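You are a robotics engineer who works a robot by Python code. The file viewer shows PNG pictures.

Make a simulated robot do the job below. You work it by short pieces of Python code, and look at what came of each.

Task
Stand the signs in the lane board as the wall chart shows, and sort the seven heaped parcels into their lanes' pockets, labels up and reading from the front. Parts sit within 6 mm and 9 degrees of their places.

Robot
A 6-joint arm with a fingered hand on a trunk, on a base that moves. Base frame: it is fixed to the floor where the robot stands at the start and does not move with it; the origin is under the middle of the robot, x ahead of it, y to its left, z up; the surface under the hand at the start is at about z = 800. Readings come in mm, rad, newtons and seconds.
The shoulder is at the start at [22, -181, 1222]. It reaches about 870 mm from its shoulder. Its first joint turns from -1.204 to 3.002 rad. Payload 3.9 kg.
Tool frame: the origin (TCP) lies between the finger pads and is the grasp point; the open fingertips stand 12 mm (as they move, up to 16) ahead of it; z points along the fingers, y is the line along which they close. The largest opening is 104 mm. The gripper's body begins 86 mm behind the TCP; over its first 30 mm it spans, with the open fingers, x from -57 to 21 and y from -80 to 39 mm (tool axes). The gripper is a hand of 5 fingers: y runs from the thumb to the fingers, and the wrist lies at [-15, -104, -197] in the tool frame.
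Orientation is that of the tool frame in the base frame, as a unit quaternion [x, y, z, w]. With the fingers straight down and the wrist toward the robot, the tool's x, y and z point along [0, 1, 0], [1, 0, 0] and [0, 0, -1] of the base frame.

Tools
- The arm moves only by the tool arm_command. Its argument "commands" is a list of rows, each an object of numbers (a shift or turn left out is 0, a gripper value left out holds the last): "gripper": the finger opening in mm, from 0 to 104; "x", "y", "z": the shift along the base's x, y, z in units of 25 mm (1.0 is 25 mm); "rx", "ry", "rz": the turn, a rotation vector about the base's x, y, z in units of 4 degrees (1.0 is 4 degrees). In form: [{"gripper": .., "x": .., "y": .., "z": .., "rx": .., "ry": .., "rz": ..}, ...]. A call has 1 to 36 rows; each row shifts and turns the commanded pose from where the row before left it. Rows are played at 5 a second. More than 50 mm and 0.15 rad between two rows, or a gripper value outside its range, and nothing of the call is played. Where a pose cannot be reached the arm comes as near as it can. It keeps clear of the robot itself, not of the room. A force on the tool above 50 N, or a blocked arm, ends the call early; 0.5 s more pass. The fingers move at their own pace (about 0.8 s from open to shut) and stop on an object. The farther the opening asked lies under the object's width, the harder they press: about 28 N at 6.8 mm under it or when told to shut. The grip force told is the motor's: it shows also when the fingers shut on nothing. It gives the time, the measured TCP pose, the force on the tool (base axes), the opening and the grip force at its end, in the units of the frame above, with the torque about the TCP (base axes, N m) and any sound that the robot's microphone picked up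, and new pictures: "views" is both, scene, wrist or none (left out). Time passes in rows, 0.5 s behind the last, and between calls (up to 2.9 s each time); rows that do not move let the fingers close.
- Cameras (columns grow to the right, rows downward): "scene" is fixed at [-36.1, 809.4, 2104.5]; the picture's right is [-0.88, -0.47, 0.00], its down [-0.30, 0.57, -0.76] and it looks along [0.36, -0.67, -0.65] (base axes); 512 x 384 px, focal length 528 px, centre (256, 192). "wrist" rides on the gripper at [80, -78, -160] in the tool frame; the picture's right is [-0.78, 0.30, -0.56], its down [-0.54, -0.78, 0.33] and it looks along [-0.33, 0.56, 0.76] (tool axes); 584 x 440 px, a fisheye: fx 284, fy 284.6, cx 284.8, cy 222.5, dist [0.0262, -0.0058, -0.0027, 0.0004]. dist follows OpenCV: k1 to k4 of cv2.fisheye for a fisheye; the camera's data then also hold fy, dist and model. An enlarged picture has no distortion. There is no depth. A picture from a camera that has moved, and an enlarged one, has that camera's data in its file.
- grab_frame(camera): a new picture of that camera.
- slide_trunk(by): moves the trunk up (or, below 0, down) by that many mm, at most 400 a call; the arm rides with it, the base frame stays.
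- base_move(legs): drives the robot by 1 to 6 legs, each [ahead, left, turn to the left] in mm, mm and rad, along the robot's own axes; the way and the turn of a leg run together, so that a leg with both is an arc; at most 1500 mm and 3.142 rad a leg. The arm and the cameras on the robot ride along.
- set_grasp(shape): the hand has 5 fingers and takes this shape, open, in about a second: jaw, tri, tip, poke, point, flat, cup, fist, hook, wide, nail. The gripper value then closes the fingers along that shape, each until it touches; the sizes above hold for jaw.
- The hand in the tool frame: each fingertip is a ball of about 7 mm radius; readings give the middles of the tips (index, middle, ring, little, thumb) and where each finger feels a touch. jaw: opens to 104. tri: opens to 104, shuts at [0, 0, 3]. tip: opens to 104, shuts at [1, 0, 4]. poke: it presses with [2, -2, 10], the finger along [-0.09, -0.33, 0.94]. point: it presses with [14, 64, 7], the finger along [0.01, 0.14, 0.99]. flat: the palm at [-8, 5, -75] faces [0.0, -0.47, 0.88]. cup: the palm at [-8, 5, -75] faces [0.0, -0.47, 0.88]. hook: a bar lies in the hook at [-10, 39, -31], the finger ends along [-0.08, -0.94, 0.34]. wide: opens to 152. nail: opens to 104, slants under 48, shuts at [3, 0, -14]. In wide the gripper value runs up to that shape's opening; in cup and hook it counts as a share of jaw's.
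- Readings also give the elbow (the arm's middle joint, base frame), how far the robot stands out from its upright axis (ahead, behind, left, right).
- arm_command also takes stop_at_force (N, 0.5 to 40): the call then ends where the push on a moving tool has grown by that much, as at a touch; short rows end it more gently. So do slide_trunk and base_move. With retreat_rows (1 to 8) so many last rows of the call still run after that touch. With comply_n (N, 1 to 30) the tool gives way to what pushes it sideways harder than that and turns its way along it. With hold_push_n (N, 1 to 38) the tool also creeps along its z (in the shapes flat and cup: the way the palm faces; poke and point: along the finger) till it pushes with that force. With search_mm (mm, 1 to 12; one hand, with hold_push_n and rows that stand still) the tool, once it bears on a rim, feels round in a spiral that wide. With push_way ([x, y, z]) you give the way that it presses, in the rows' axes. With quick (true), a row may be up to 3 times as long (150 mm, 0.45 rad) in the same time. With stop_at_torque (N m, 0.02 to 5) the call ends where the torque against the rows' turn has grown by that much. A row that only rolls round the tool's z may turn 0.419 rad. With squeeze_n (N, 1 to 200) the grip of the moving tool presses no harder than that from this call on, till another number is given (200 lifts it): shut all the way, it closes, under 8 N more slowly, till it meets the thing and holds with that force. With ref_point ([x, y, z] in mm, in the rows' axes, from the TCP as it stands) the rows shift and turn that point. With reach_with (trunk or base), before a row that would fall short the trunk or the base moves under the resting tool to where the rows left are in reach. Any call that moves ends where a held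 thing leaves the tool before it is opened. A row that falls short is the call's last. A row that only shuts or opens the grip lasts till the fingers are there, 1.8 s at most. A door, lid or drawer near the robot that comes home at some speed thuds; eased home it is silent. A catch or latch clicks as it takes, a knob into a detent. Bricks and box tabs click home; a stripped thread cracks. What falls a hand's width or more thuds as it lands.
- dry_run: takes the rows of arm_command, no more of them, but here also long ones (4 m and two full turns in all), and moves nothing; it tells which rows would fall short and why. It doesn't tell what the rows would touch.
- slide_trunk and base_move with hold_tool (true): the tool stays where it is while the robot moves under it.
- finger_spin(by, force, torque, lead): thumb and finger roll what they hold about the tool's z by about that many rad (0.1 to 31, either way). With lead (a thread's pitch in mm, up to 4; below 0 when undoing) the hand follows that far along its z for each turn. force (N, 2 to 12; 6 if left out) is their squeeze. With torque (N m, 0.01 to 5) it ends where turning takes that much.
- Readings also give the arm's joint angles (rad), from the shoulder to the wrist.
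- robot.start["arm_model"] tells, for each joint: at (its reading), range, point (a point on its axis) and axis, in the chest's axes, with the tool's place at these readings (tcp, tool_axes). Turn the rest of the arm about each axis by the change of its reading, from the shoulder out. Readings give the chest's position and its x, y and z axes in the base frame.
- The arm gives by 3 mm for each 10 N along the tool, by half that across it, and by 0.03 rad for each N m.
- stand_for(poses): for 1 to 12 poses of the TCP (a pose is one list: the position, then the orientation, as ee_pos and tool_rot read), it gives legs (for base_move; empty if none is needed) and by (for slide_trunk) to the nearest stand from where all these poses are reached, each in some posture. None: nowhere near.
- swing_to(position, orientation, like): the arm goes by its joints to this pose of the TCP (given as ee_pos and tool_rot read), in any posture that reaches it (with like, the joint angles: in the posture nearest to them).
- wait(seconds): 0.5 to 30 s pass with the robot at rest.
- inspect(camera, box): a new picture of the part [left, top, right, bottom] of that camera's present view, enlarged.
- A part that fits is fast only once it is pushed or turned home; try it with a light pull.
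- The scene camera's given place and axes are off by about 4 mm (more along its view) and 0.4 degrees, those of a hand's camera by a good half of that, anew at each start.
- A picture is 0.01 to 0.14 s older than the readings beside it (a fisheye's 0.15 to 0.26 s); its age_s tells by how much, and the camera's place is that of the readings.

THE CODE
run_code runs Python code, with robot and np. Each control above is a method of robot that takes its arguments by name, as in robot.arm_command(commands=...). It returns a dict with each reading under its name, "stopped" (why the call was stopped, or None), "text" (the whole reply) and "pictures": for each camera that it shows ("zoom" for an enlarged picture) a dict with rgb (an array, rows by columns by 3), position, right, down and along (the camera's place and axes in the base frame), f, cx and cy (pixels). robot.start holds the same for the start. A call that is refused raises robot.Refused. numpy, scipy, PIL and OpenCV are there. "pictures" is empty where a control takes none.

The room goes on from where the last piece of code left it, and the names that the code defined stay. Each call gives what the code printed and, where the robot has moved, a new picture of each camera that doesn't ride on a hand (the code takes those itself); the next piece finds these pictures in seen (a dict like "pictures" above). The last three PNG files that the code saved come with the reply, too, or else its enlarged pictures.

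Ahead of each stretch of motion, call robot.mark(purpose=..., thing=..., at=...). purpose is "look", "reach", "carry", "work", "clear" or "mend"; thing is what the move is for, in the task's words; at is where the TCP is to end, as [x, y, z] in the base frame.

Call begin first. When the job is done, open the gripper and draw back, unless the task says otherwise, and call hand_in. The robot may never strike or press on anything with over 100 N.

Request:
begin()

```text
The code runs in /workdir/runs/start0.
t: 0.0
ee_pos: [484.2, -156.7, 1000.8]
tool_rot: [0.706, 0.708, 0.003, -0.002]
wrist_force: [-0.6, -0.9, 0.2]
moment: [-0.02, 0.02, -0.02]
width: 103.8
finger_force: 0.0
shape: jaw
fingertips: [[6.2, 58.2, 2.8], [-11.3, 58.6, 3.8], [-27.4, 58.8, -0.1], [-43.2, 57.0, -18.9], [-0.4, -58.9, 2.5]]
joint angles: [0.571, 0.25, 0.0, 2.103, -2.868, 1.963, -3.004]
elbow: [209.0, -262.6, 958.1]
trunk travel left (down, up): [-327.0, 130.0]
robot x, y, heading: [-2.7, -4.4, -0.001]
stands out: [561.0, 284.0, 284.0, 325.0]
chest position: [-16.3, -2.0, 1222.8]
chest axes: [[0.9989, 0.0001, -0.0472], [0.0, 1.0, 0.0023], [0.0472, -0.0023, 0.9989]]
at 0 s; pictures: scene
```

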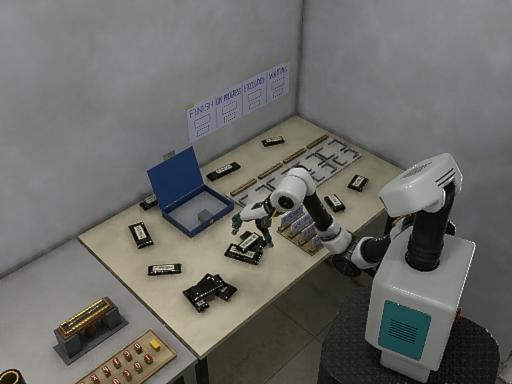

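```python
import numpy as np, cv2, json
from PIL import Image
print({k:(v if k not in('pictures',) else None) for k,v in robot.start.items()})
def save(p,name,scale=1):
    im=Image.fromarray(np.asarray(p['rgb']).astype(np.uint8))
    if scale!=1: im=im.resize((int(im.width*scale),int(im.height*scale)),Image.LANCZOS)
    im.save(name)
z=robot.inspect(camera='scene',box=[180,55,300,145]); 
print(z['text'])
p=z['pictures']['zoom']; print({k:v for k,v in p.items() if k!='rgb'}, p['rgb'].shape)
save(p,'a.png')
z=robot.inspect(camera='scene',box=[220,120,380,240]); save(z['pictures']['zoom'],'b.png')
w=robot.grab_frame(camera='wrist'); save(w['pictures']['wrist'],'c.png',2)
print({k:v for k,v in w['pictures']['wrist'].items() if k!='rgb'})
```

```text
{'stopped': None, 'text': 't: 0.0\nee_pos: [484.2, -156.7, 1000.8]\ntool_rot: [0.706, 0.708, 0.003, -0.002]\nwrist_force: [-0.6, -0.9, 0.2]\nmoment: [-0.02, 0.02, -0.02]\nwidth: 103.8\nfinger_force: 0.0\nshape: jaw\nfingertips: [[6.2, 58.2, 2.8], [-11.3, 58.6, 3.8], [-27.4, 58.8, -0.1], [-43.2, 57.0, -18.9], [-0.4, -58.9, 2.5]]\njoint angles: [0.571, 0.25, 0.0, 2.103, -2.868, 1.963, -3.004]\nelbow: [209.0, -262.6, 958.1]\ntrunk travel left (down, up): [-327.0, 130.0]\nrobot x, y, heading: [-2.7, -4.4, -0.001]\nstands out: [561.0, 284.0, 284.0, 325.0]\nchest position: [-16.3, -2.0, 1222.8]\nchest axes: [[0.9989, 0.0001, -0.0472], [0.0, 1.0, 0.0023], [0.0472, -0.0023, 0.9989]]', 't': 0.0, 'ee_pos': [484.2, -156.7, 1000.8], 'tool_rot': [0.706, 0.708, 0.003, -0.002], 'wrist_force': [-0.6, -0.9, 0.2], 'moment': [-0.02, 0.02, -0.02], 'width': 103.8, 'finger_force': 0.0, 'shape': 'jaw', 'fingertips': [[6.2, 58.2, 2.8], [-11.3, 58.6, 3.8], [-27.4, 58.8, -0.1], [-43.2, 57.0, -18.9], [-0.4, -58.9, 2.5]], 'joint angles': [0.571, 0.25, 0.0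, 2.103, -2.868, 1.963, -3.004], 'elbow': [209.0, -262.6, 958.1], 'trunk travel left (down, up)': [-327.0, 130.0], 'robot x, y, heading': [-2.7, -4.4, -0.001], 'stands out': [561.0, 284.0, 284.0, 325.0], 'chest position': [-16.3, -2.0, 1222.8], 'chest axes': [[0.9989, 0.0001, -0.0472], [0.0, 1.0, 0.0023], [0.0472, -0.0023, 0.9989]], 'pictures': None, 'arm_model': {'at': [0.5709, 0.24923, 0.0, 2.10312, -2.86705, 1.96384, -3.00336], 'range': [[-1.15192, 2.96706], [-0.40143, 2.56563], [0.0, 0.0], [0.03491, 2.51327], [-2.86234, 2.86234], [-2.00713, 2.00713], [-3.00197, 3.00197]], 'point': [[38.4, -108.8, 1.3], [38.4, -178.5, 1.4], [90.5, -203.2, -79.4], [237.2, -260.7, -251.9], [307.8, -254.8, -179.3], [395.5, -167.5, -3.3], [430.6, -167.2, -45.6]], 'axis': [[-0.0001, -1.0, 0.0023], [-0.8408, -0.0011, -0.5414], [0.0, 0.0, 0.0], [-0.1337, -0.9686, 0.2096], [0.4581, 0.1272, 0.8798], [-0.1096, 0.9902, -0.086], [0.6394, 0.004, -0.7688]], 'slides': [False, False, False, False, False, False, False], 'tcp': [509.2, -151.6, -195.3], 'tool_axes': [[-0.0038, 1.0, 0.0021], [0.9988, 0.0037, 0.048], [0.048, 0.0022, -0.9988]]}}
4.27 times; it has an f, cx and cy of its own
{'position': array([ -36.1,  809.4, 2104.5]), 'right': array([-0.8826, -0.4701,  0.    ]), 'down': array([-0.3032,  0.5693, -0.7642]), 'along': array([ 0.3592, -0.6745, -0.645 ]), 'f': 2250.7, 'cx': 324.3, 'cy': 584.5, 'age_s': 0.04} (384, 512, 3)
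{'position': array([ 406.2,  -77.2, 1161. ]), 'right': array([ 0.2989, -0.7789,  0.5514]), 'down': array([-0.7754, -0.535 , -0.3354]), 'along': array([ 0.5562, -0.3273, -0.7638]), 'f': 284.0, 'cx': 284.8, 'cy': 222.5, 'fy': 284.6, 'dist': array([ 0.0262, -0.0058, -0.0027,  0.0004]), 'model': 'fisheye', 'age_s': 0.207}
at 0 s; pictures: a.png, b.png, c.png
```

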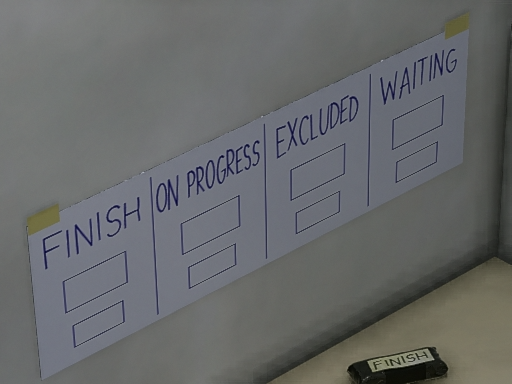

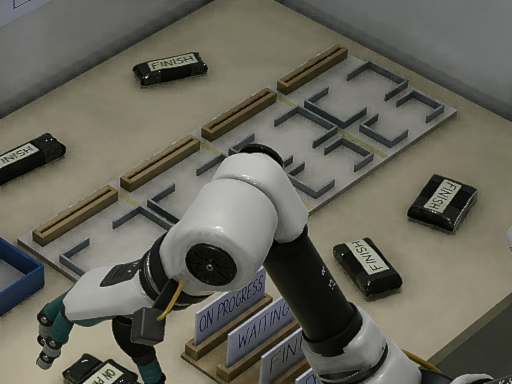

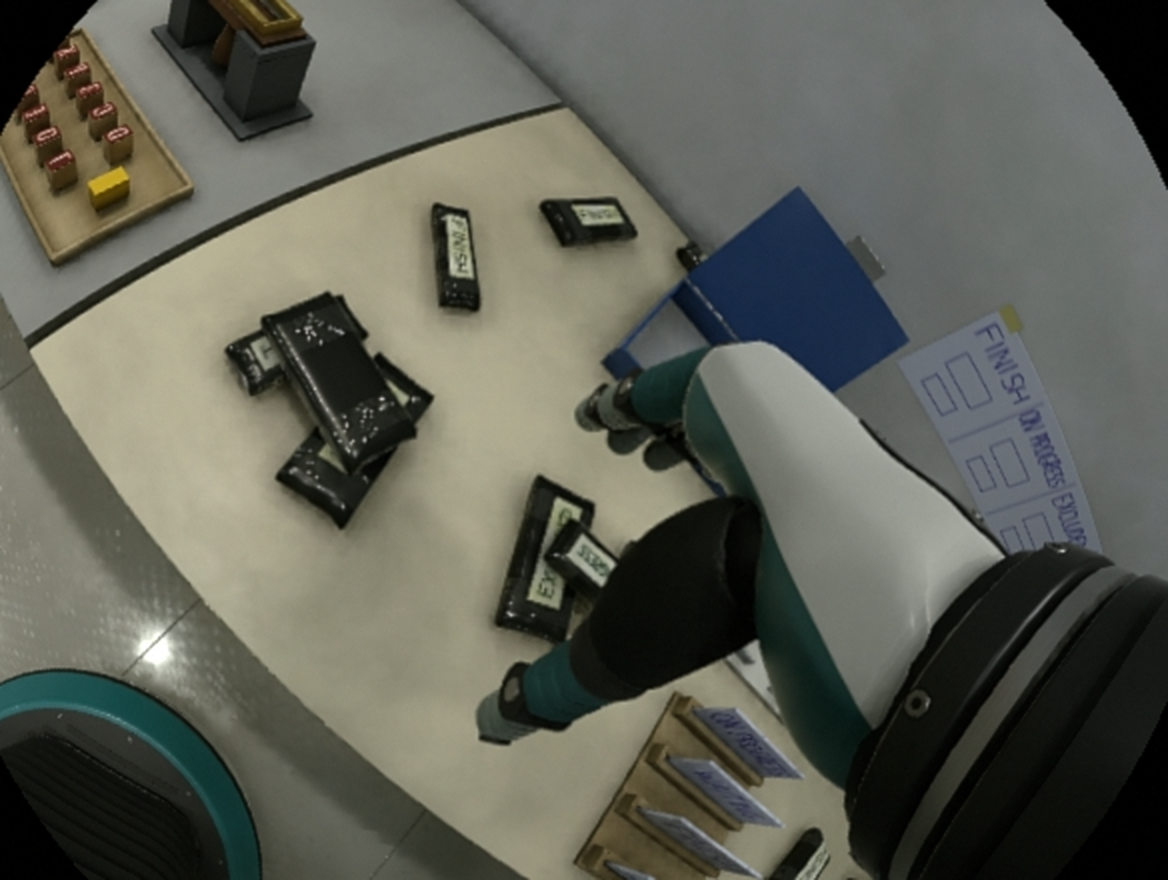

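```python
Z={}
def zoom(cam,box,name,scale=2):
    z=robot.inspect(camera=cam,box=box); p=z['pictures']['zoom']; Z[name]=p; save(p,name+'.png',scale); return p
zoom('scene',[170,255,255,319],'a')
zoom('scene',[208,215,293,279],'b')
zoom('scene',[262,195,347,259],'c')
```

```text
at 0 s; pictures: a.png, b.png, c.png
```

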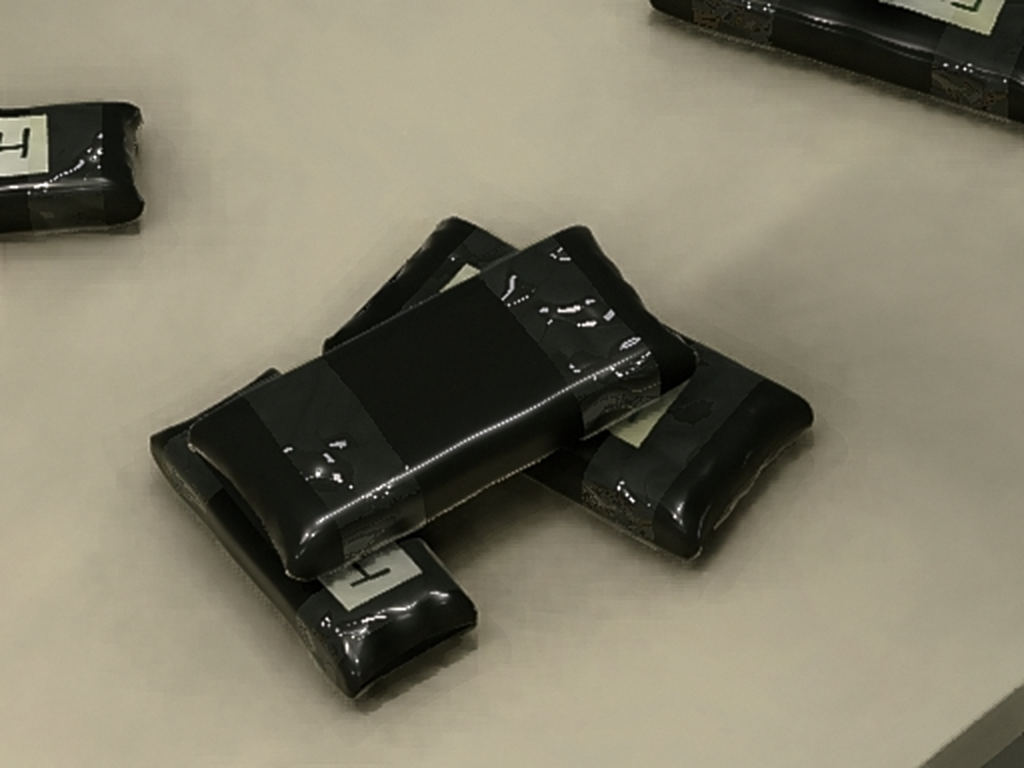

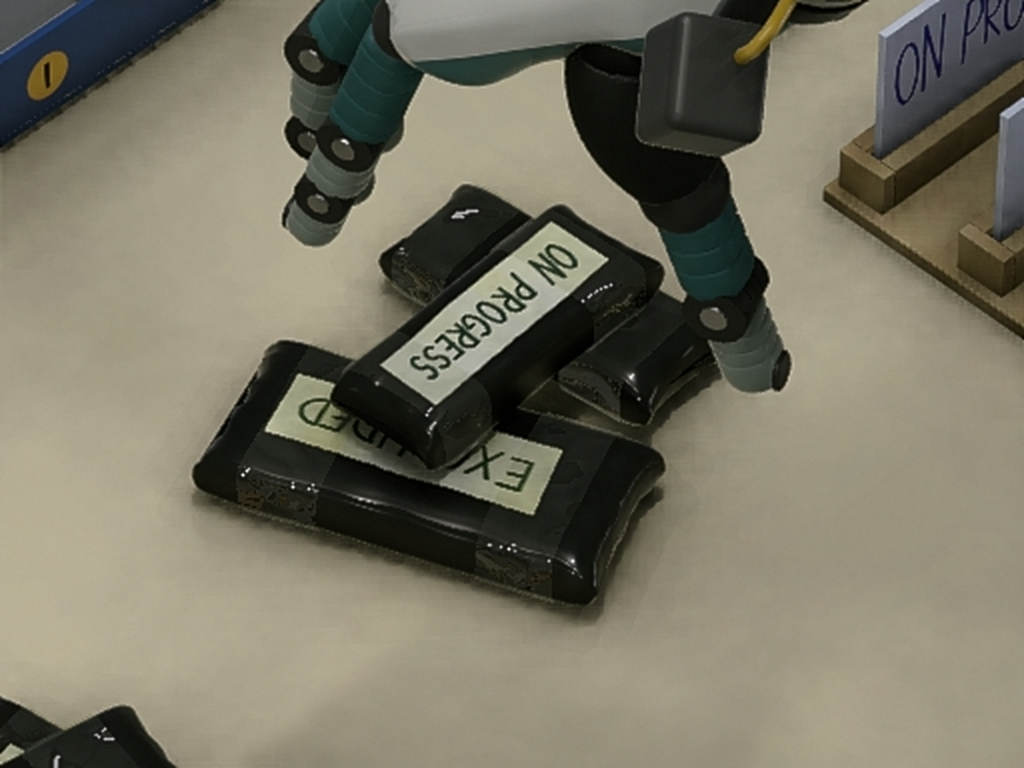

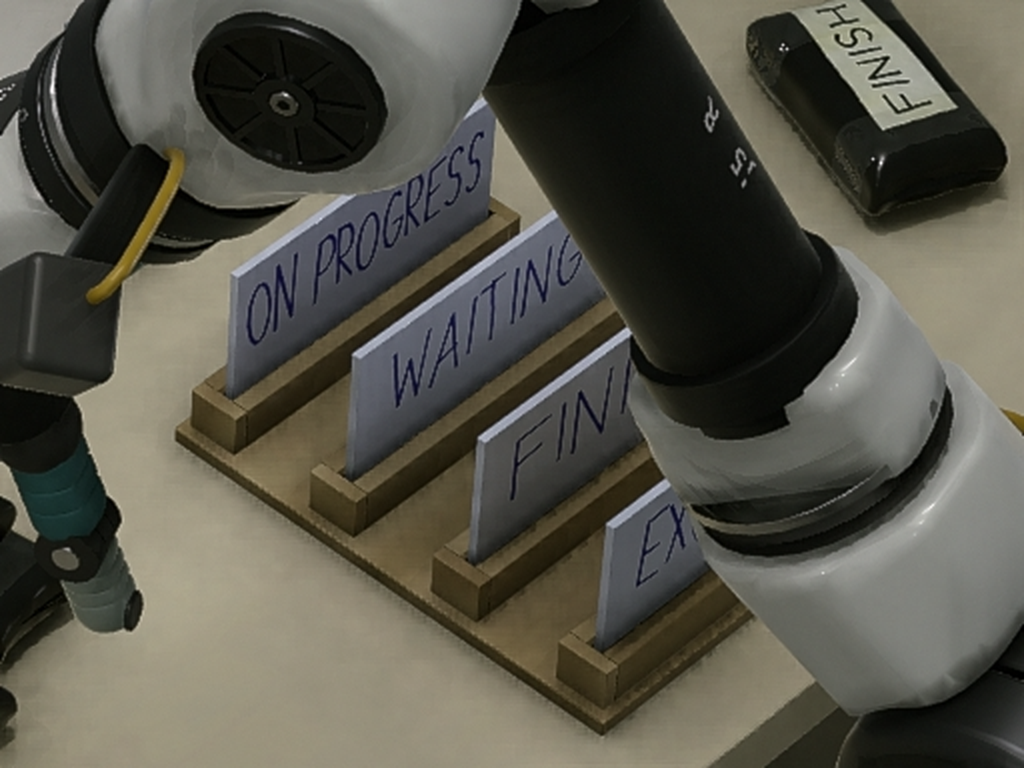

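```python
zoom('scene',[115,185,215,285],'d')
zoom('scene',[195,125,295,200],'e')
zoom('scene',[290,125,380,215],'f')
```

```text
at 0 s; pictures: d.png, e.png, f.png
```

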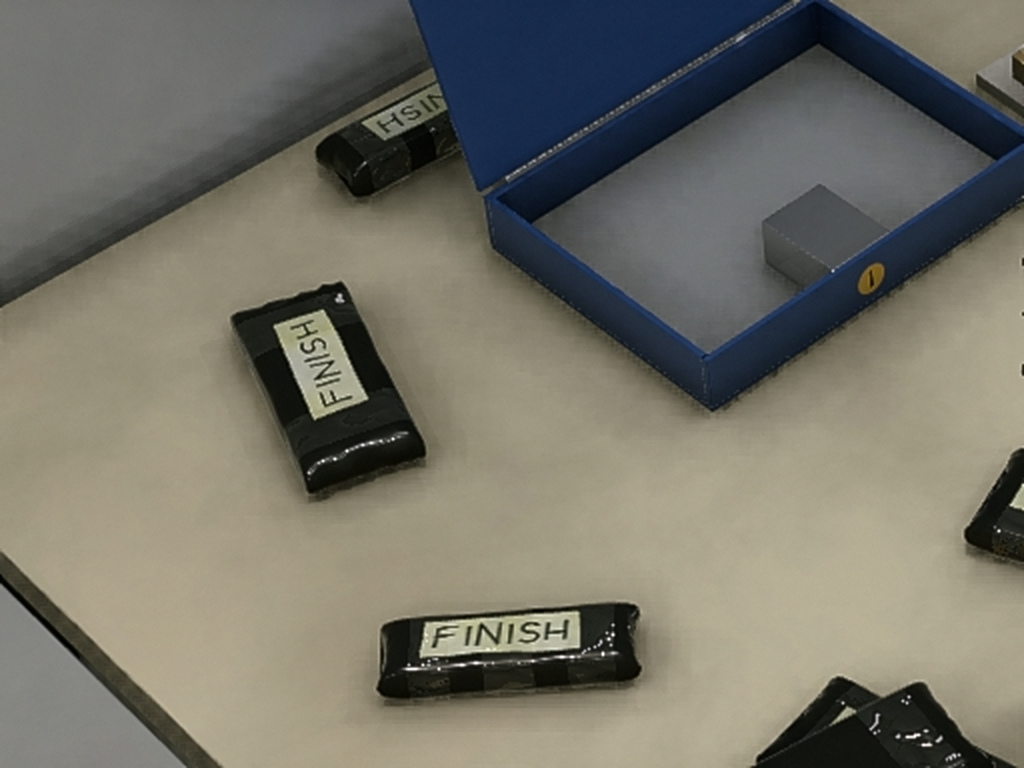

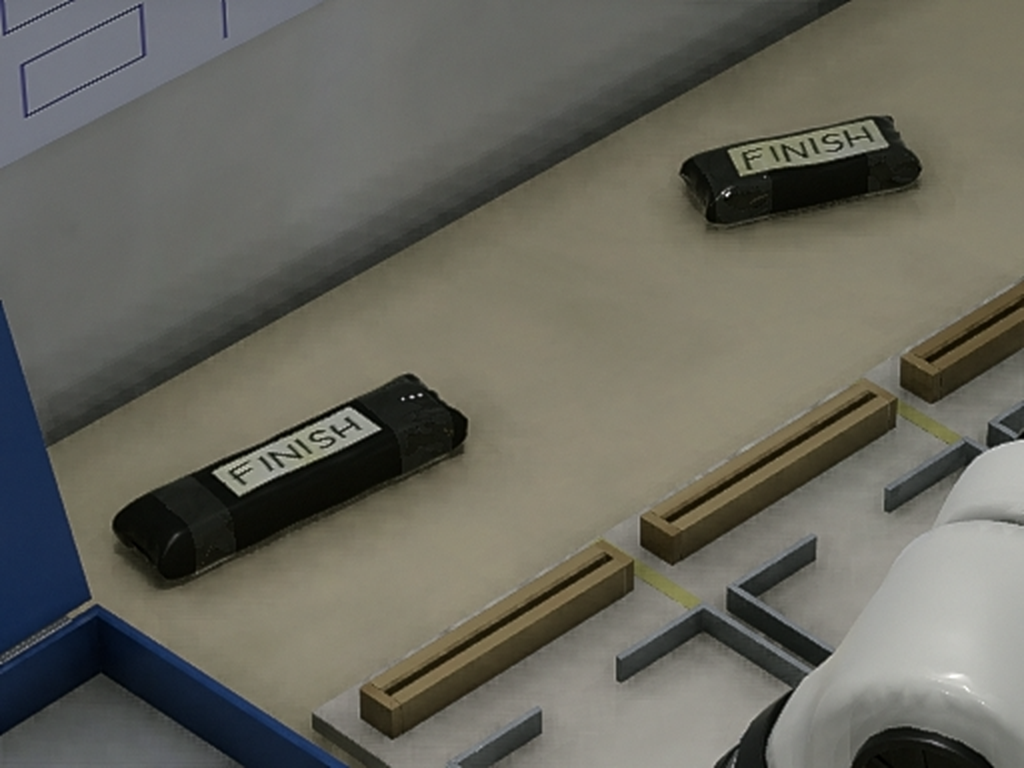

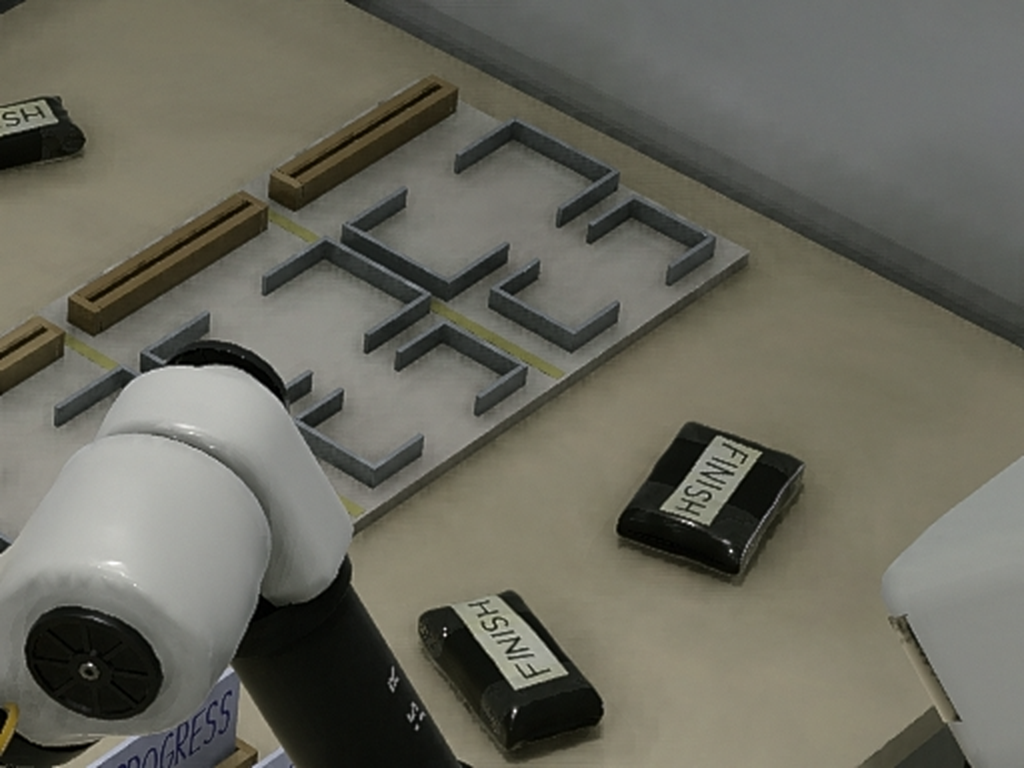

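```python
zoom('wrist',[95,125,245,275],'g')
zoom('wrist',[215,215,355,335],'h')
zoom('wrist',[270,320,450,440],'i')
for k in 'ghi': print({a:b for a,b in Z[k].items() if a!='rgb'},Z[k]['rgb'].shape)
```

```text
{'position': array([ 406.2,  -77.2, 1161. ]), 'right': array([ 0.2989, -0.7789,  0.5514]), 'down': array([-0.7754, -0.535 , -0.3354]), 'along': array([ 0.5562, -0.3273, -0.7638]), 'f': 865.9, 'cx': 706.3, 'cy': 378.6, 'age_s': 0.207} (584, 584, 3)
{'position': array([ 406.2,  -77.2, 1161. ]), 'right': array([ 0.2989, -0.7789,  0.5514]), 'down': array([-0.7754, -0.535 , -0.3354]), 'along': array([ 0.5562, -0.3273, -0.7638]), 'f': 1104.1, 'cx': 290.8, 'cy': 72.7, 'age_s': 0.207} (584, 584, 3)
{'position': array([ 406.2,  -77.2, 1161. ]), 'right': array([ 0.2989, -0.7789,  0.5514]), 'down': array([-0.7754, -0.535 , -0.3354]), 'along': array([ 0.5562, -0.3273, -0.7638]), 'f': 647.8, 'cx': 41.5, 'cy': -179.7, 'age_s': 0.207} (584, 584, 3)
at 0 s; pictures: g.png, h.png, i.png
```

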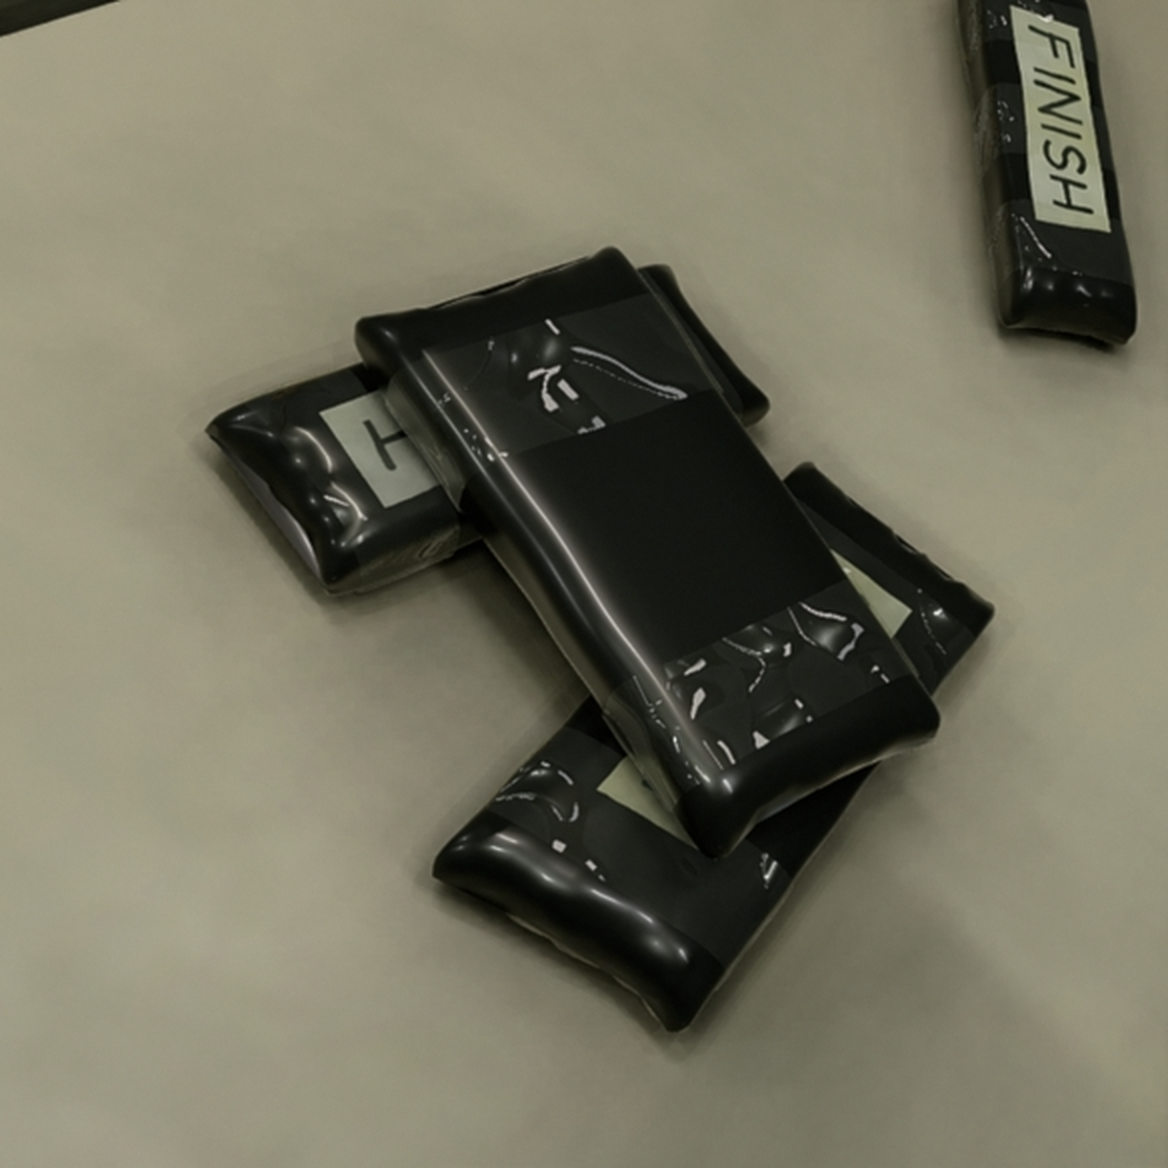

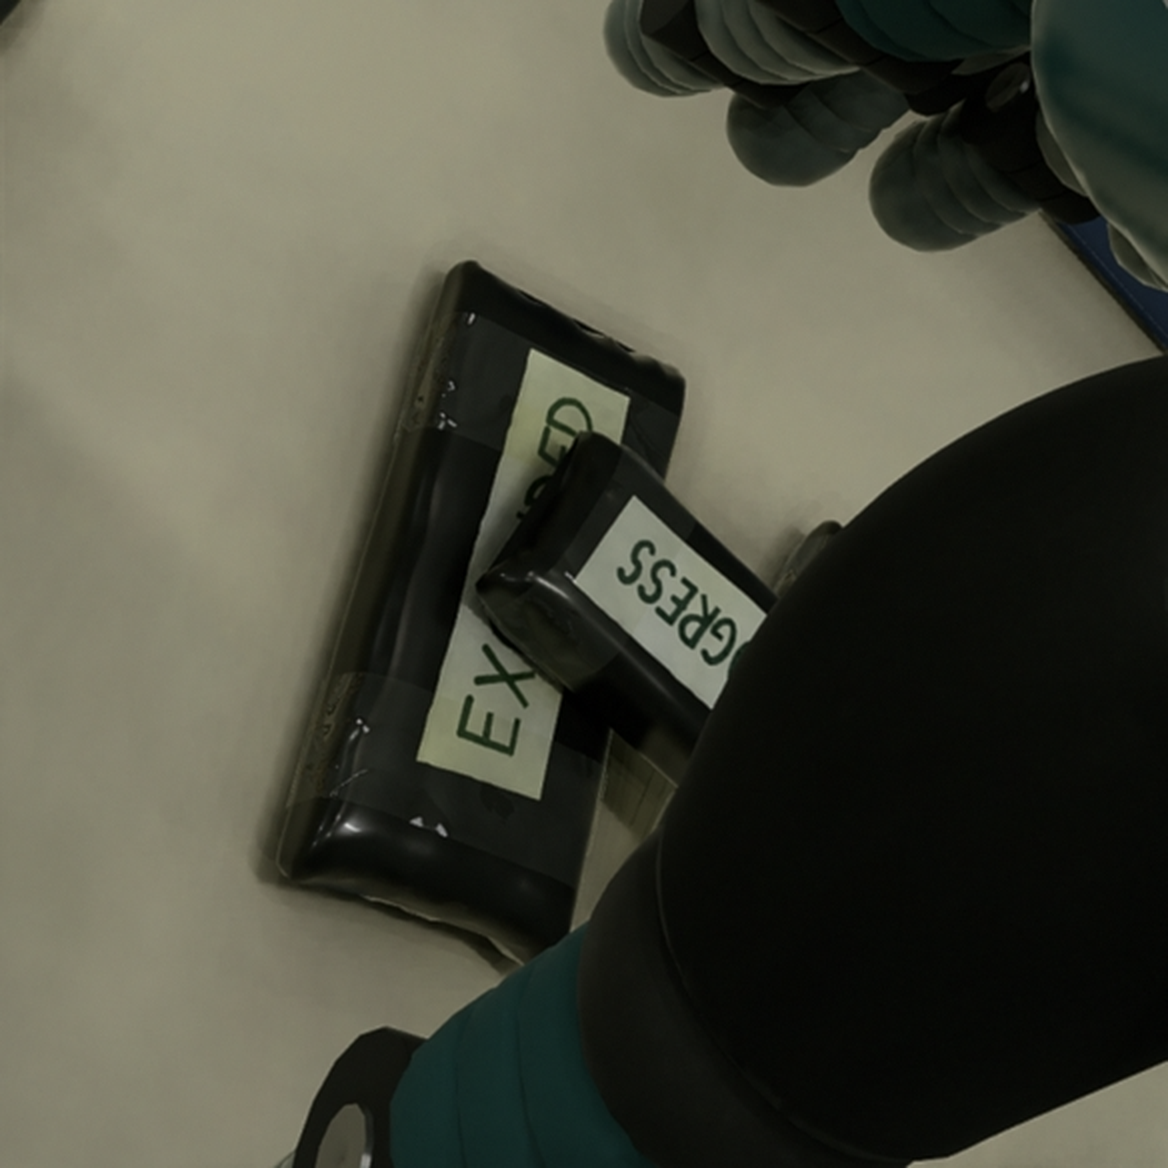

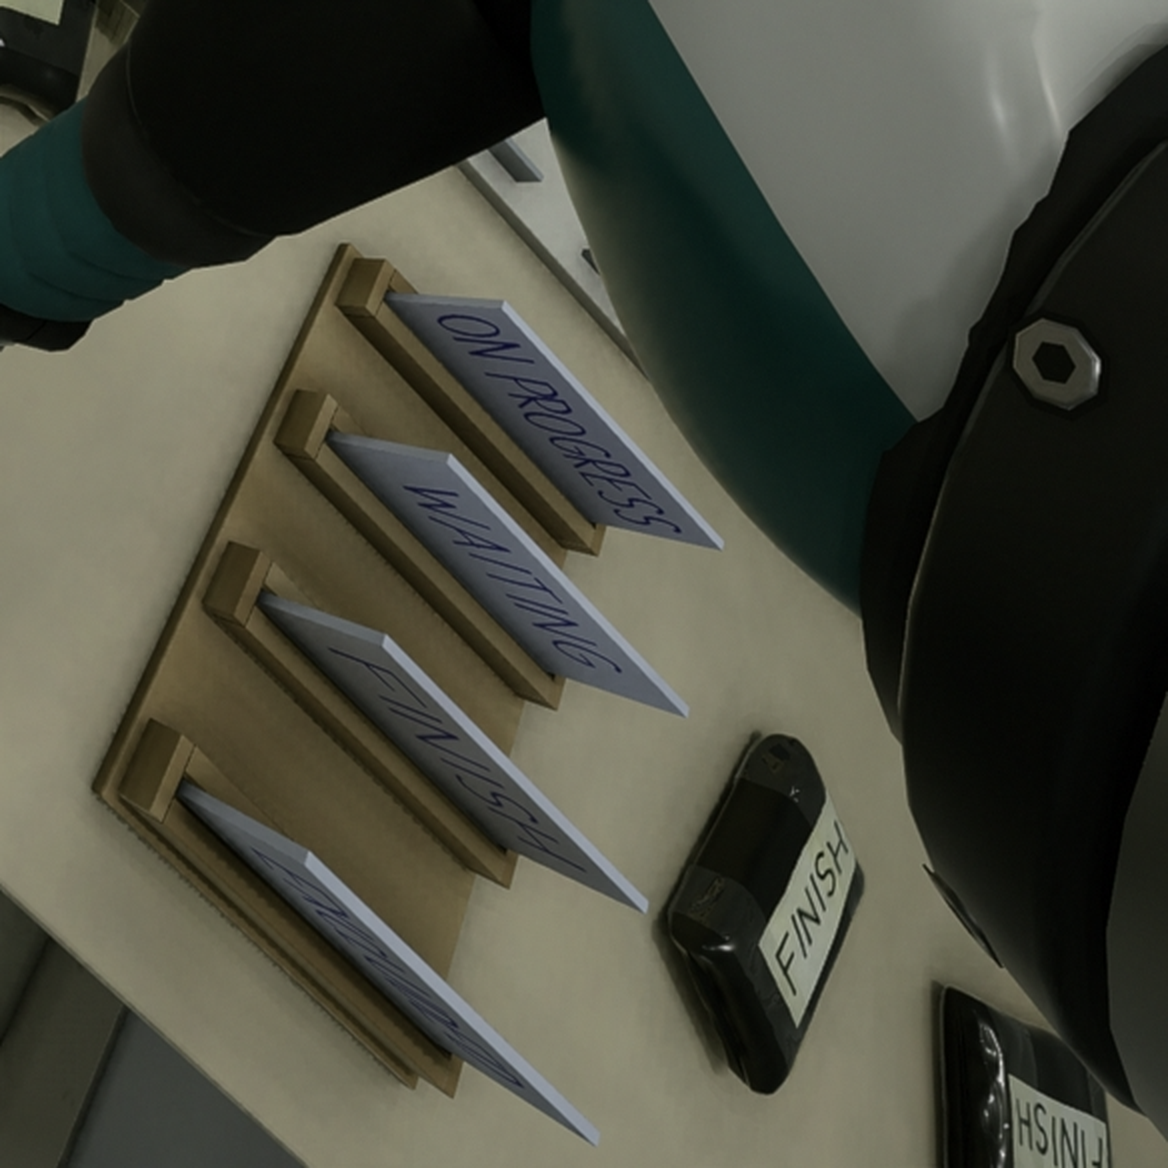

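```python
from scipy.spatial.transform import Rotation as Rot
from scipy.optimize import least_squares
def camR(p): return np.array([p['right'],p['down'],p['along']],float)
def proj(p,X):
    X=np.asarray(X,float); c=(X-np.asarray(p['position']))@camR(p).T
    if p.get('model')=='fisheye':
        r=np.hypot(c[...,0],c[...,1]); th=np.arctan2(r,c[...,2]); k=p['dist']
        td=th*(1+k[0]*th**2+k[1]*th**4+k[2]*th**6+k[3]*th**8); s=td/np.maximum(r,1e-9)
        return np.stack([p['f']*c[...,0]*s+p['cx'],p['fy']*c[...,1]*s+p['cy']],-1)
    return np.stack([p['f']*c[...,0]/c[...,2]+p['cx'],p['f']*c[...,1]/c[...,2]+p['cy']],-1)
def ray(p,uv):
    u,v=uv
    if p.get('model')=='fisheye':
        x=(u-p['cx'])/p['f']; y=(v-p['cy'])/p['fy']; td=np.hypot(x,y); th=td;k=p['dist']
        for _ in range(20): th=td/(1+k[0]*th**2+k[1]*th**4+k[2]*th**6+k[3]*th**8)
        c=np.array([x/td*np.sin(th),y/td*np.sin(th),np.cos(th)])
    else: c=np.array([(u-p['cx'])/p['f'],(v-p['cy'])/p['f'],1])
    d=c@camR(p); return np.asarray(p['position'],float),d/np.linalg.norm(d)
def onz(p,uv,z):
    o,d=ray(p,uv); return o+d*(z-o[2])/d[2]
def tri(*rs):
    A=np.zeros((3,3));b=np.zeros(3)
    for o,d in rs:
        M=np.eye(3)-np.outer(d,d);A+=M;b+=M@o
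    X=np.linalg.solve(A,b)
    return X,[float(np.linalg.norm(np.cross(X-o,d))) for o,d in rs]
def ortho(ps,x0,x1,y0,y1,z,s=2,grid=50,name=None):
    # picture up = +x, picture left = +y
    xs=x1-(np.arange(int((x1-x0)*s))+.5)/s; ys=y1-(np.arange(int((y1-y0)*s))+.5)/s
    X=np.stack(list(np.meshgrid(xs,ys,indexing='ij'))+[np.full((len(xs),len(ys)),z)],-1)
    out=np.zeros((len(xs),len(ys),3),np.uint8)
    if isinstance(ps,dict): ps=[ps]
    for p in ps:
        uv=proj(p,X).astype(np.float32); im=np.asarray(p['rgb']).astype(np.uint8)
        m=(uv[...,0]>0)&(uv[...,1]>0)&(uv[...,0]<im.shape[1]-1)&(uv[...,1]<im.shape[0]-1)&(((X-p['position'])@np.asarray(p['along']))>0)
        r=cv2.remap(im,uv[...,0]-PO,uv[...,1]-PO,cv2.INTER_CUBIC); out[m]=r[m]
    out=np.ascontiguousarray((255*(out/255.)**0.75).astype(np.uint8))
    if grid:
        o2=out.copy()
        for x in np.arange(np.ceil(x0/grid)*grid,x1,grid):
            r=int((x1-x)*s); cv2.line(o2,(0,r),(out.shape[1],r),(255,0,0),1); cv2.putText(out,str(int(x)),(2,r-2),0,.45,(255,255,0),1)
        for y in np.arange(np.ceil(y0/grid)*grid,y1,grid):
            c=int((y1-y)*s); cv2.line(o2,(c,0),(c,out.shape[0]),(255,0,0),1); cv2.putText(out,str(int(y)),(c+2,12),0,.45,(255,255,0),1)
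        out=cv2.addWeighted(out,.75,o2,.25,0)
    if name: Image.fromarray(out).save(name)
    return out
PO=0.0
def tiles(x0=70,x1=420,y0=110,y1=365):
    T=[]
    for u in range(x0,x1,80):
        for v in range(y0,y1,60):
            u2=min(u,512-86); v2=min(v,384-64)
            T.append(robot.inspect(camera='scene',box=[u2,v2,u2+86,v2+64])['pictures']['zoom'])
    return T
T0=tiles()
o=ortho(T0,200,1100,-1050,450,815,s=1,name='top.png')
```

```text
at 0 s; pictures: top.png
```

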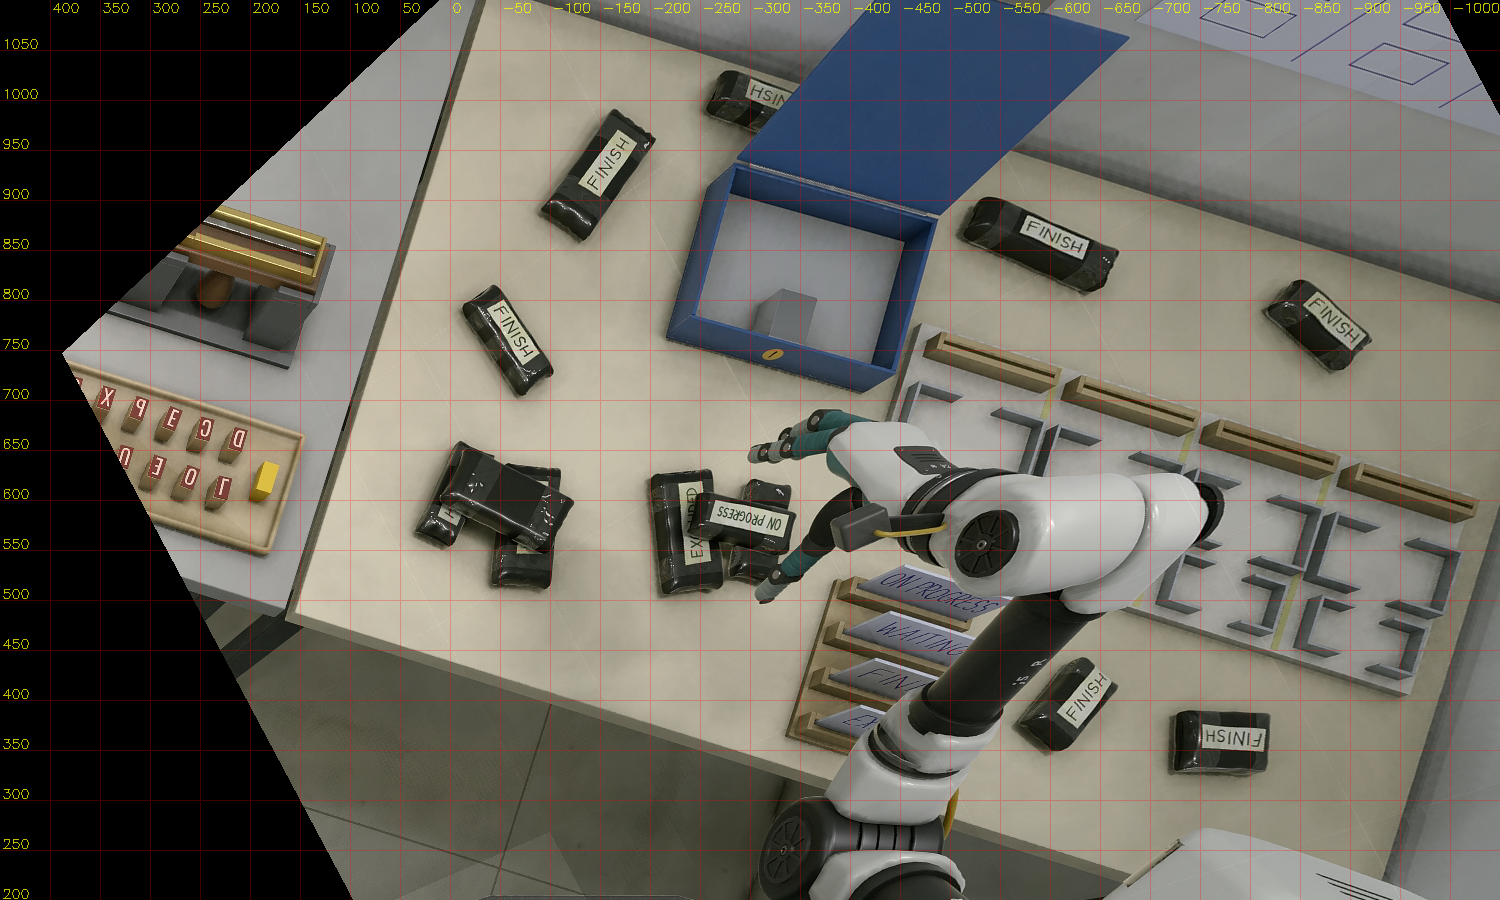

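```python
zoom('scene',[260,140,512,384],'j')
zoom('scene',[170,230,370,384],'k')
AM=robot.start['arm_model']
at=np.array(AM['at']); PT=np.array(AM['point']); AX=np.array(AM['axis']); RG=np.array(AM['range'])
def fk_chest(q,all_=False):
    R=np.eye(3); t=np.zeros(3); pts=[]
    for i in range(7):
        pts.append(R@PT[i]+t)
        if i==2: continue
        a=AX[i]/np.linalg.norm(AX[i]); Ri=Rot.from_rotvec(a*(q[i]-at[i])).as_matrix()
        t=t+R@(PT[i]-Ri@PT[i]); R=R@Ri
    p=R@np.array(AM['tcp'])+t; Rt=R@np.array(AM['tool_axes']).T
    return (p,Rt,np.array(pts)) if all_ else (p,Rt)
def chest(r): return np.array(r['chest position']),np.array(r['chest axes']).T
c,Rc=chest(robot.start)
p,Rt=fk_chest(robot.start['joint angles']); print(c+Rc@p, Rc@Rt)
print(Rot.from_quat(robot.start['tool_rot']).as_matrix())
p,Rt,pts=fk_chest(np.zeros(7),True); print(p,Rt.round(2),pts.round(1))
```

```text
[ 483.40427824 -153.60347584 1003.38730349] [[-0.00305127  0.99996791  0.0017443 ]
 [ 1.00000246  0.00304227  0.0030847 ]
 [ 0.00315729  0.00174558 -0.99996604]]
[[-0.00283381  0.999995    0.0014044 ]
 [ 0.99997099  0.00282381  0.00707403]
 [ 0.00707003  0.00142441 -0.99997399]]
[   4.36840455 -227.2316859  -852.96695965] [[ 0.   0.8 -0.6]
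 [ 1.  -0.  -0. ]
 [-0.  -0.6 -0.8]] [[  38.4 -108.8    1.3]
 [  38.4 -178.5    1.4]
 [  38.5 -178.8  -97.9]
 [  68.7 -179.2 -329.5]
 [  39.  -179.5 -426.5]
 [  39.3 -241.7 -632.5]
 [  39.4 -241.9 -687.5]]
at 0 s; pictures: j.png, k.png
```

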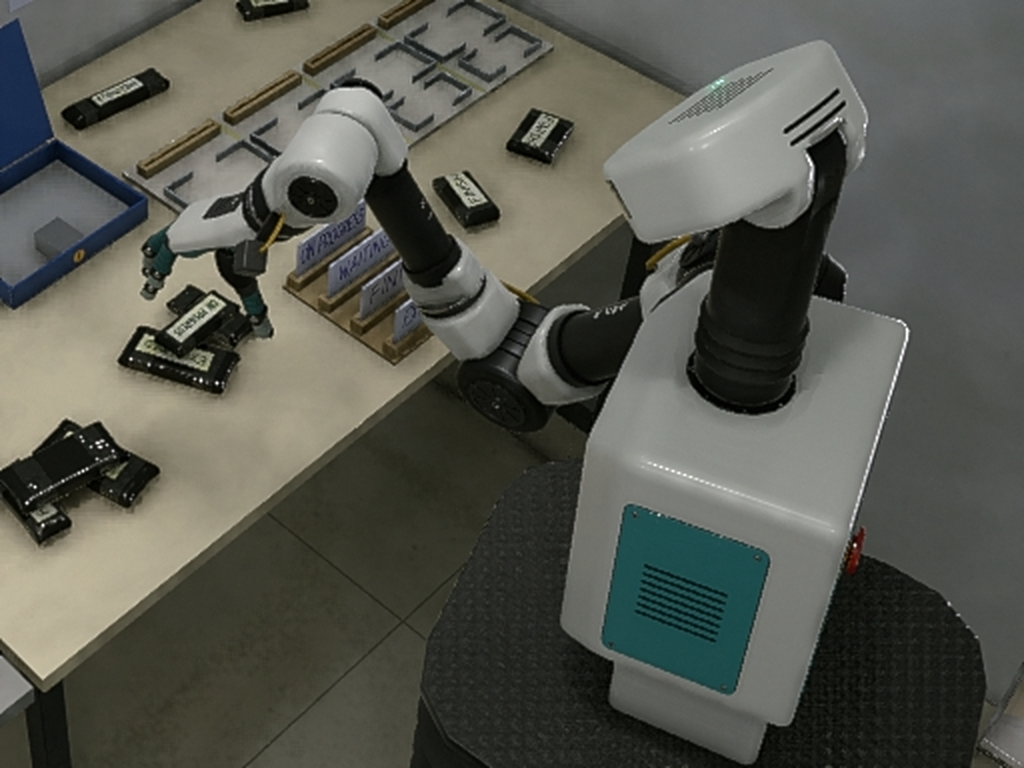

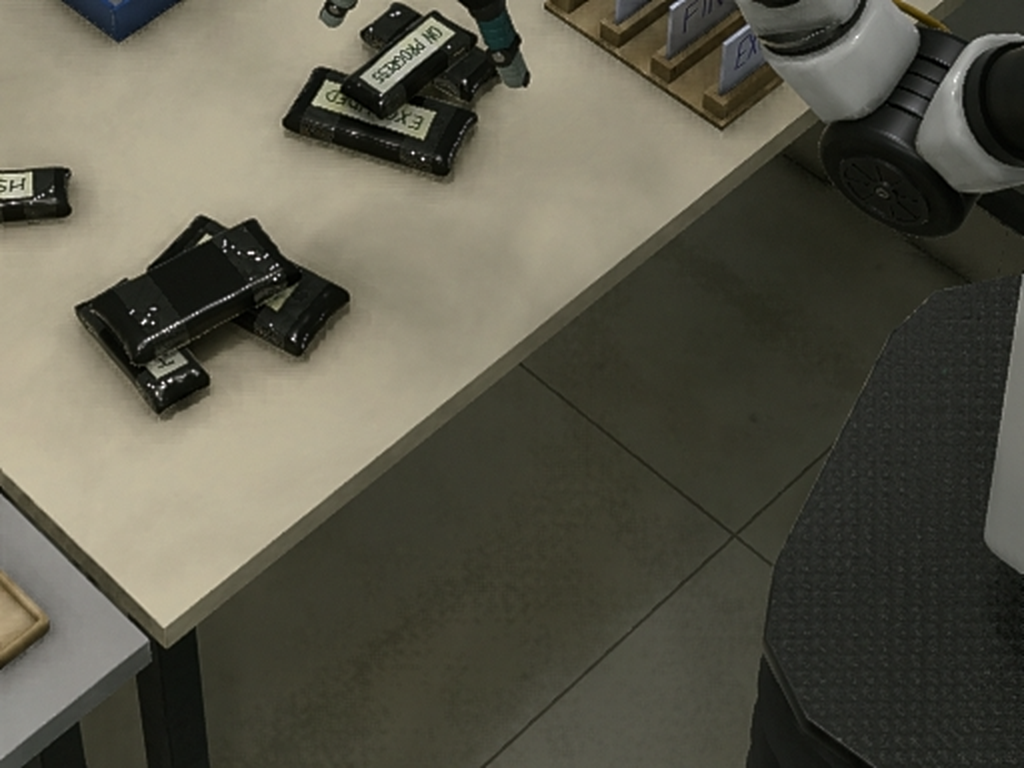

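```python
def r2(n,uv,s=2): return ray(Z[n],(uv[0]/s,uv[1]/s))
pairs={'OP':((235,273),(502,302)),'W':((356,354),(449,455)),'F':((481,437),(384,637)),'E':((610,521),(306,853)),'rackFL':((603,722),(96,788)),'rackBL':((176,428),(345,243))}
for k,(a,b) in pairs.items():
    X,e=tri(r2('c',a),r2('i',b)); print(k,X.round(1),np.round(e,1))
pairs={'lab1':(('b',(297,374)),('h',(629,396))),'lab2':(('b',(265,432)),('h',(530,350))),'lab3':(('b',(534,515)),('h',(417,760))),'lab4':(('b',(562,449)),('h',(540,799))),
'op1':(('b',(381,364)),('h',(634,496))),'op2':(('b',(436,405)),('h',(574,580))),
'H1':(('a',(349,610)),('g',(320,410))),'H2':(('a',(422,572)),('g',(383,507))),'big':(('a',(638,447)),('g',(598,789)))}
for k,(a,b) in pairs.items():
    X,e=tri(r2(*a),r2(*b)); print(k,X.round(1),np.round(e,1))
for k,uv in dict(OP=(722,548),W=(687,715),F=(647,910),E=(598,1142)).items(): print(k,onz(Z['i'],(uv[0]/2,uv[1]/2),862).round(1))
Rs=Rot.from_quat(robot.start['tool_rot']).as_matrix(); ee=np.array(robot.start['ee_pos'])
for t in robot.start['fingertips']:
    X=ee+Rs@np.array(t); print(X.round(1),(2*proj(Z['b'],X)).round(0),(2*proj(w['pictures']['wrist'],X)).round(0))
```

```text
OP [ 493.7 -366.1  905.4] [0.8 0.8]
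W [ 456.1 -365.5  893.3] [0.4 0.4]
F [ 415.1 -359.8  885.4] [0.7 0.7]
E [ 372.5 -351.1  880.5] [0.5 0.5]
rackFL [ 364.8 -340.7  815.4] [1.1 1.1]
rackBL [ 501.6 -348.7  859.6] [1.5 1.5]
lab1 [ 624.7 -263.   799.8] [1.4 1.4]
lab2 [ 620.  -237.2  802.2] [1.5 1.5]
lab3 [ 533.8 -240.7  809. ] [2.9 2.9]
lab4 [ 539.  -267.1  808.1] [3. 3.]
op1 [ 595.1 -260.8  819.8] [1.9 1.9]
op2 [ 572.8 -253.3  821.4] [2. 2.]
H1 [581.5  12.8 815.3] [1.9 1.9]
H2 [571.5  -6.3 814.6] [2.2 2.2]
big [544.1 -67.1 813.8] [2.3 2.3]
OP [ 472.3 -524.1  862. ]
W [ 426.2 -509.2  862. ]
F [ 380.5 -494.8  862. ]
E [ 334.6 -479.9  862. ]
[ 542.4 -150.3  998.1] [338. 223.] [589. 415.]
[ 542.8 -167.8  997. ] [372. 182.] [621. 439.]
[ 543.1 -183.9 1000.8] [402. 131.] [656. 456.]
[ 541.3 -199.9 1019.5] [438.  41.] [714. 466.]
[ 425.3 -157.2  998.2] [773. 366.] [499. 715.]
at 0 s; pictures: none, as the robot has not moved
```

```python
zoom('scene',[310,234,512,384],'j')
zoom('wrist',[0,280,200,440],'k')
PHI=np.radians(-17.4)
U=np.array([np.cos(PHI),np.sin(PHI),0]); V=np.array([-np.sin(PHI),np.cos(PHI),0]); W=np.array([0,0,1.])
RT=np.array([U,V,W]).T
def B(u,v,z): return RT@np.array([u,v,z],float)
def Tb(X): return np.asarray(X,float)@RT
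R0=np.array([[0,1,0],[1,0,0],[0,0,-1.]]).T
def Rtool(yaw=0,pitch=0,roll=0):
    # yaw about z from table heading (deg); pitch>0: fingers lean forward (+u); roll: about closing axis
    return Rot.from_euler('z',PHI+np.radians(yaw)).as_matrix()@Rot.from_euler('y',-np.radians(pitch)).as_matrix()@R0@Rot.from_euler('y',np.radians(roll)).as_matrix()
def quat(R): return [float(x) for x in Rot.from_matrix(R).as_quat()]
def pose(p,R): return [float(x) for x in p]+quat(R)
for nm,P in dict(s1=(738,-540,860),s4=(606,-960,860),rack=(420,-430,860),A=(600,-50,830),B=(580,-280,830)).items(): print(nm,Tb(P).round(0))
print(robot.stand_for(poses=[pose((738,-540,860),Rtool()),pose((606,-960,860),Rtool()),pose((370,-410,860),Rtool()),pose((606,-960,920),Rtool())])['text'])
print(robot.stand_for(poses=[pose((738,-540,860),Rtool())])['text'])
```

```text
s1 [ 866. -295.  860.]
s4 [ 865. -735.  860.]
rack [ 529. -285.  860.]
A [587. 132. 830.]
B [637. -94. 830.]
legs: None
by: None
legs: [[150.0, -75.0, 0.0]]
by: -100.0
at 0 s; pictures: scene, j.png, k.png
```

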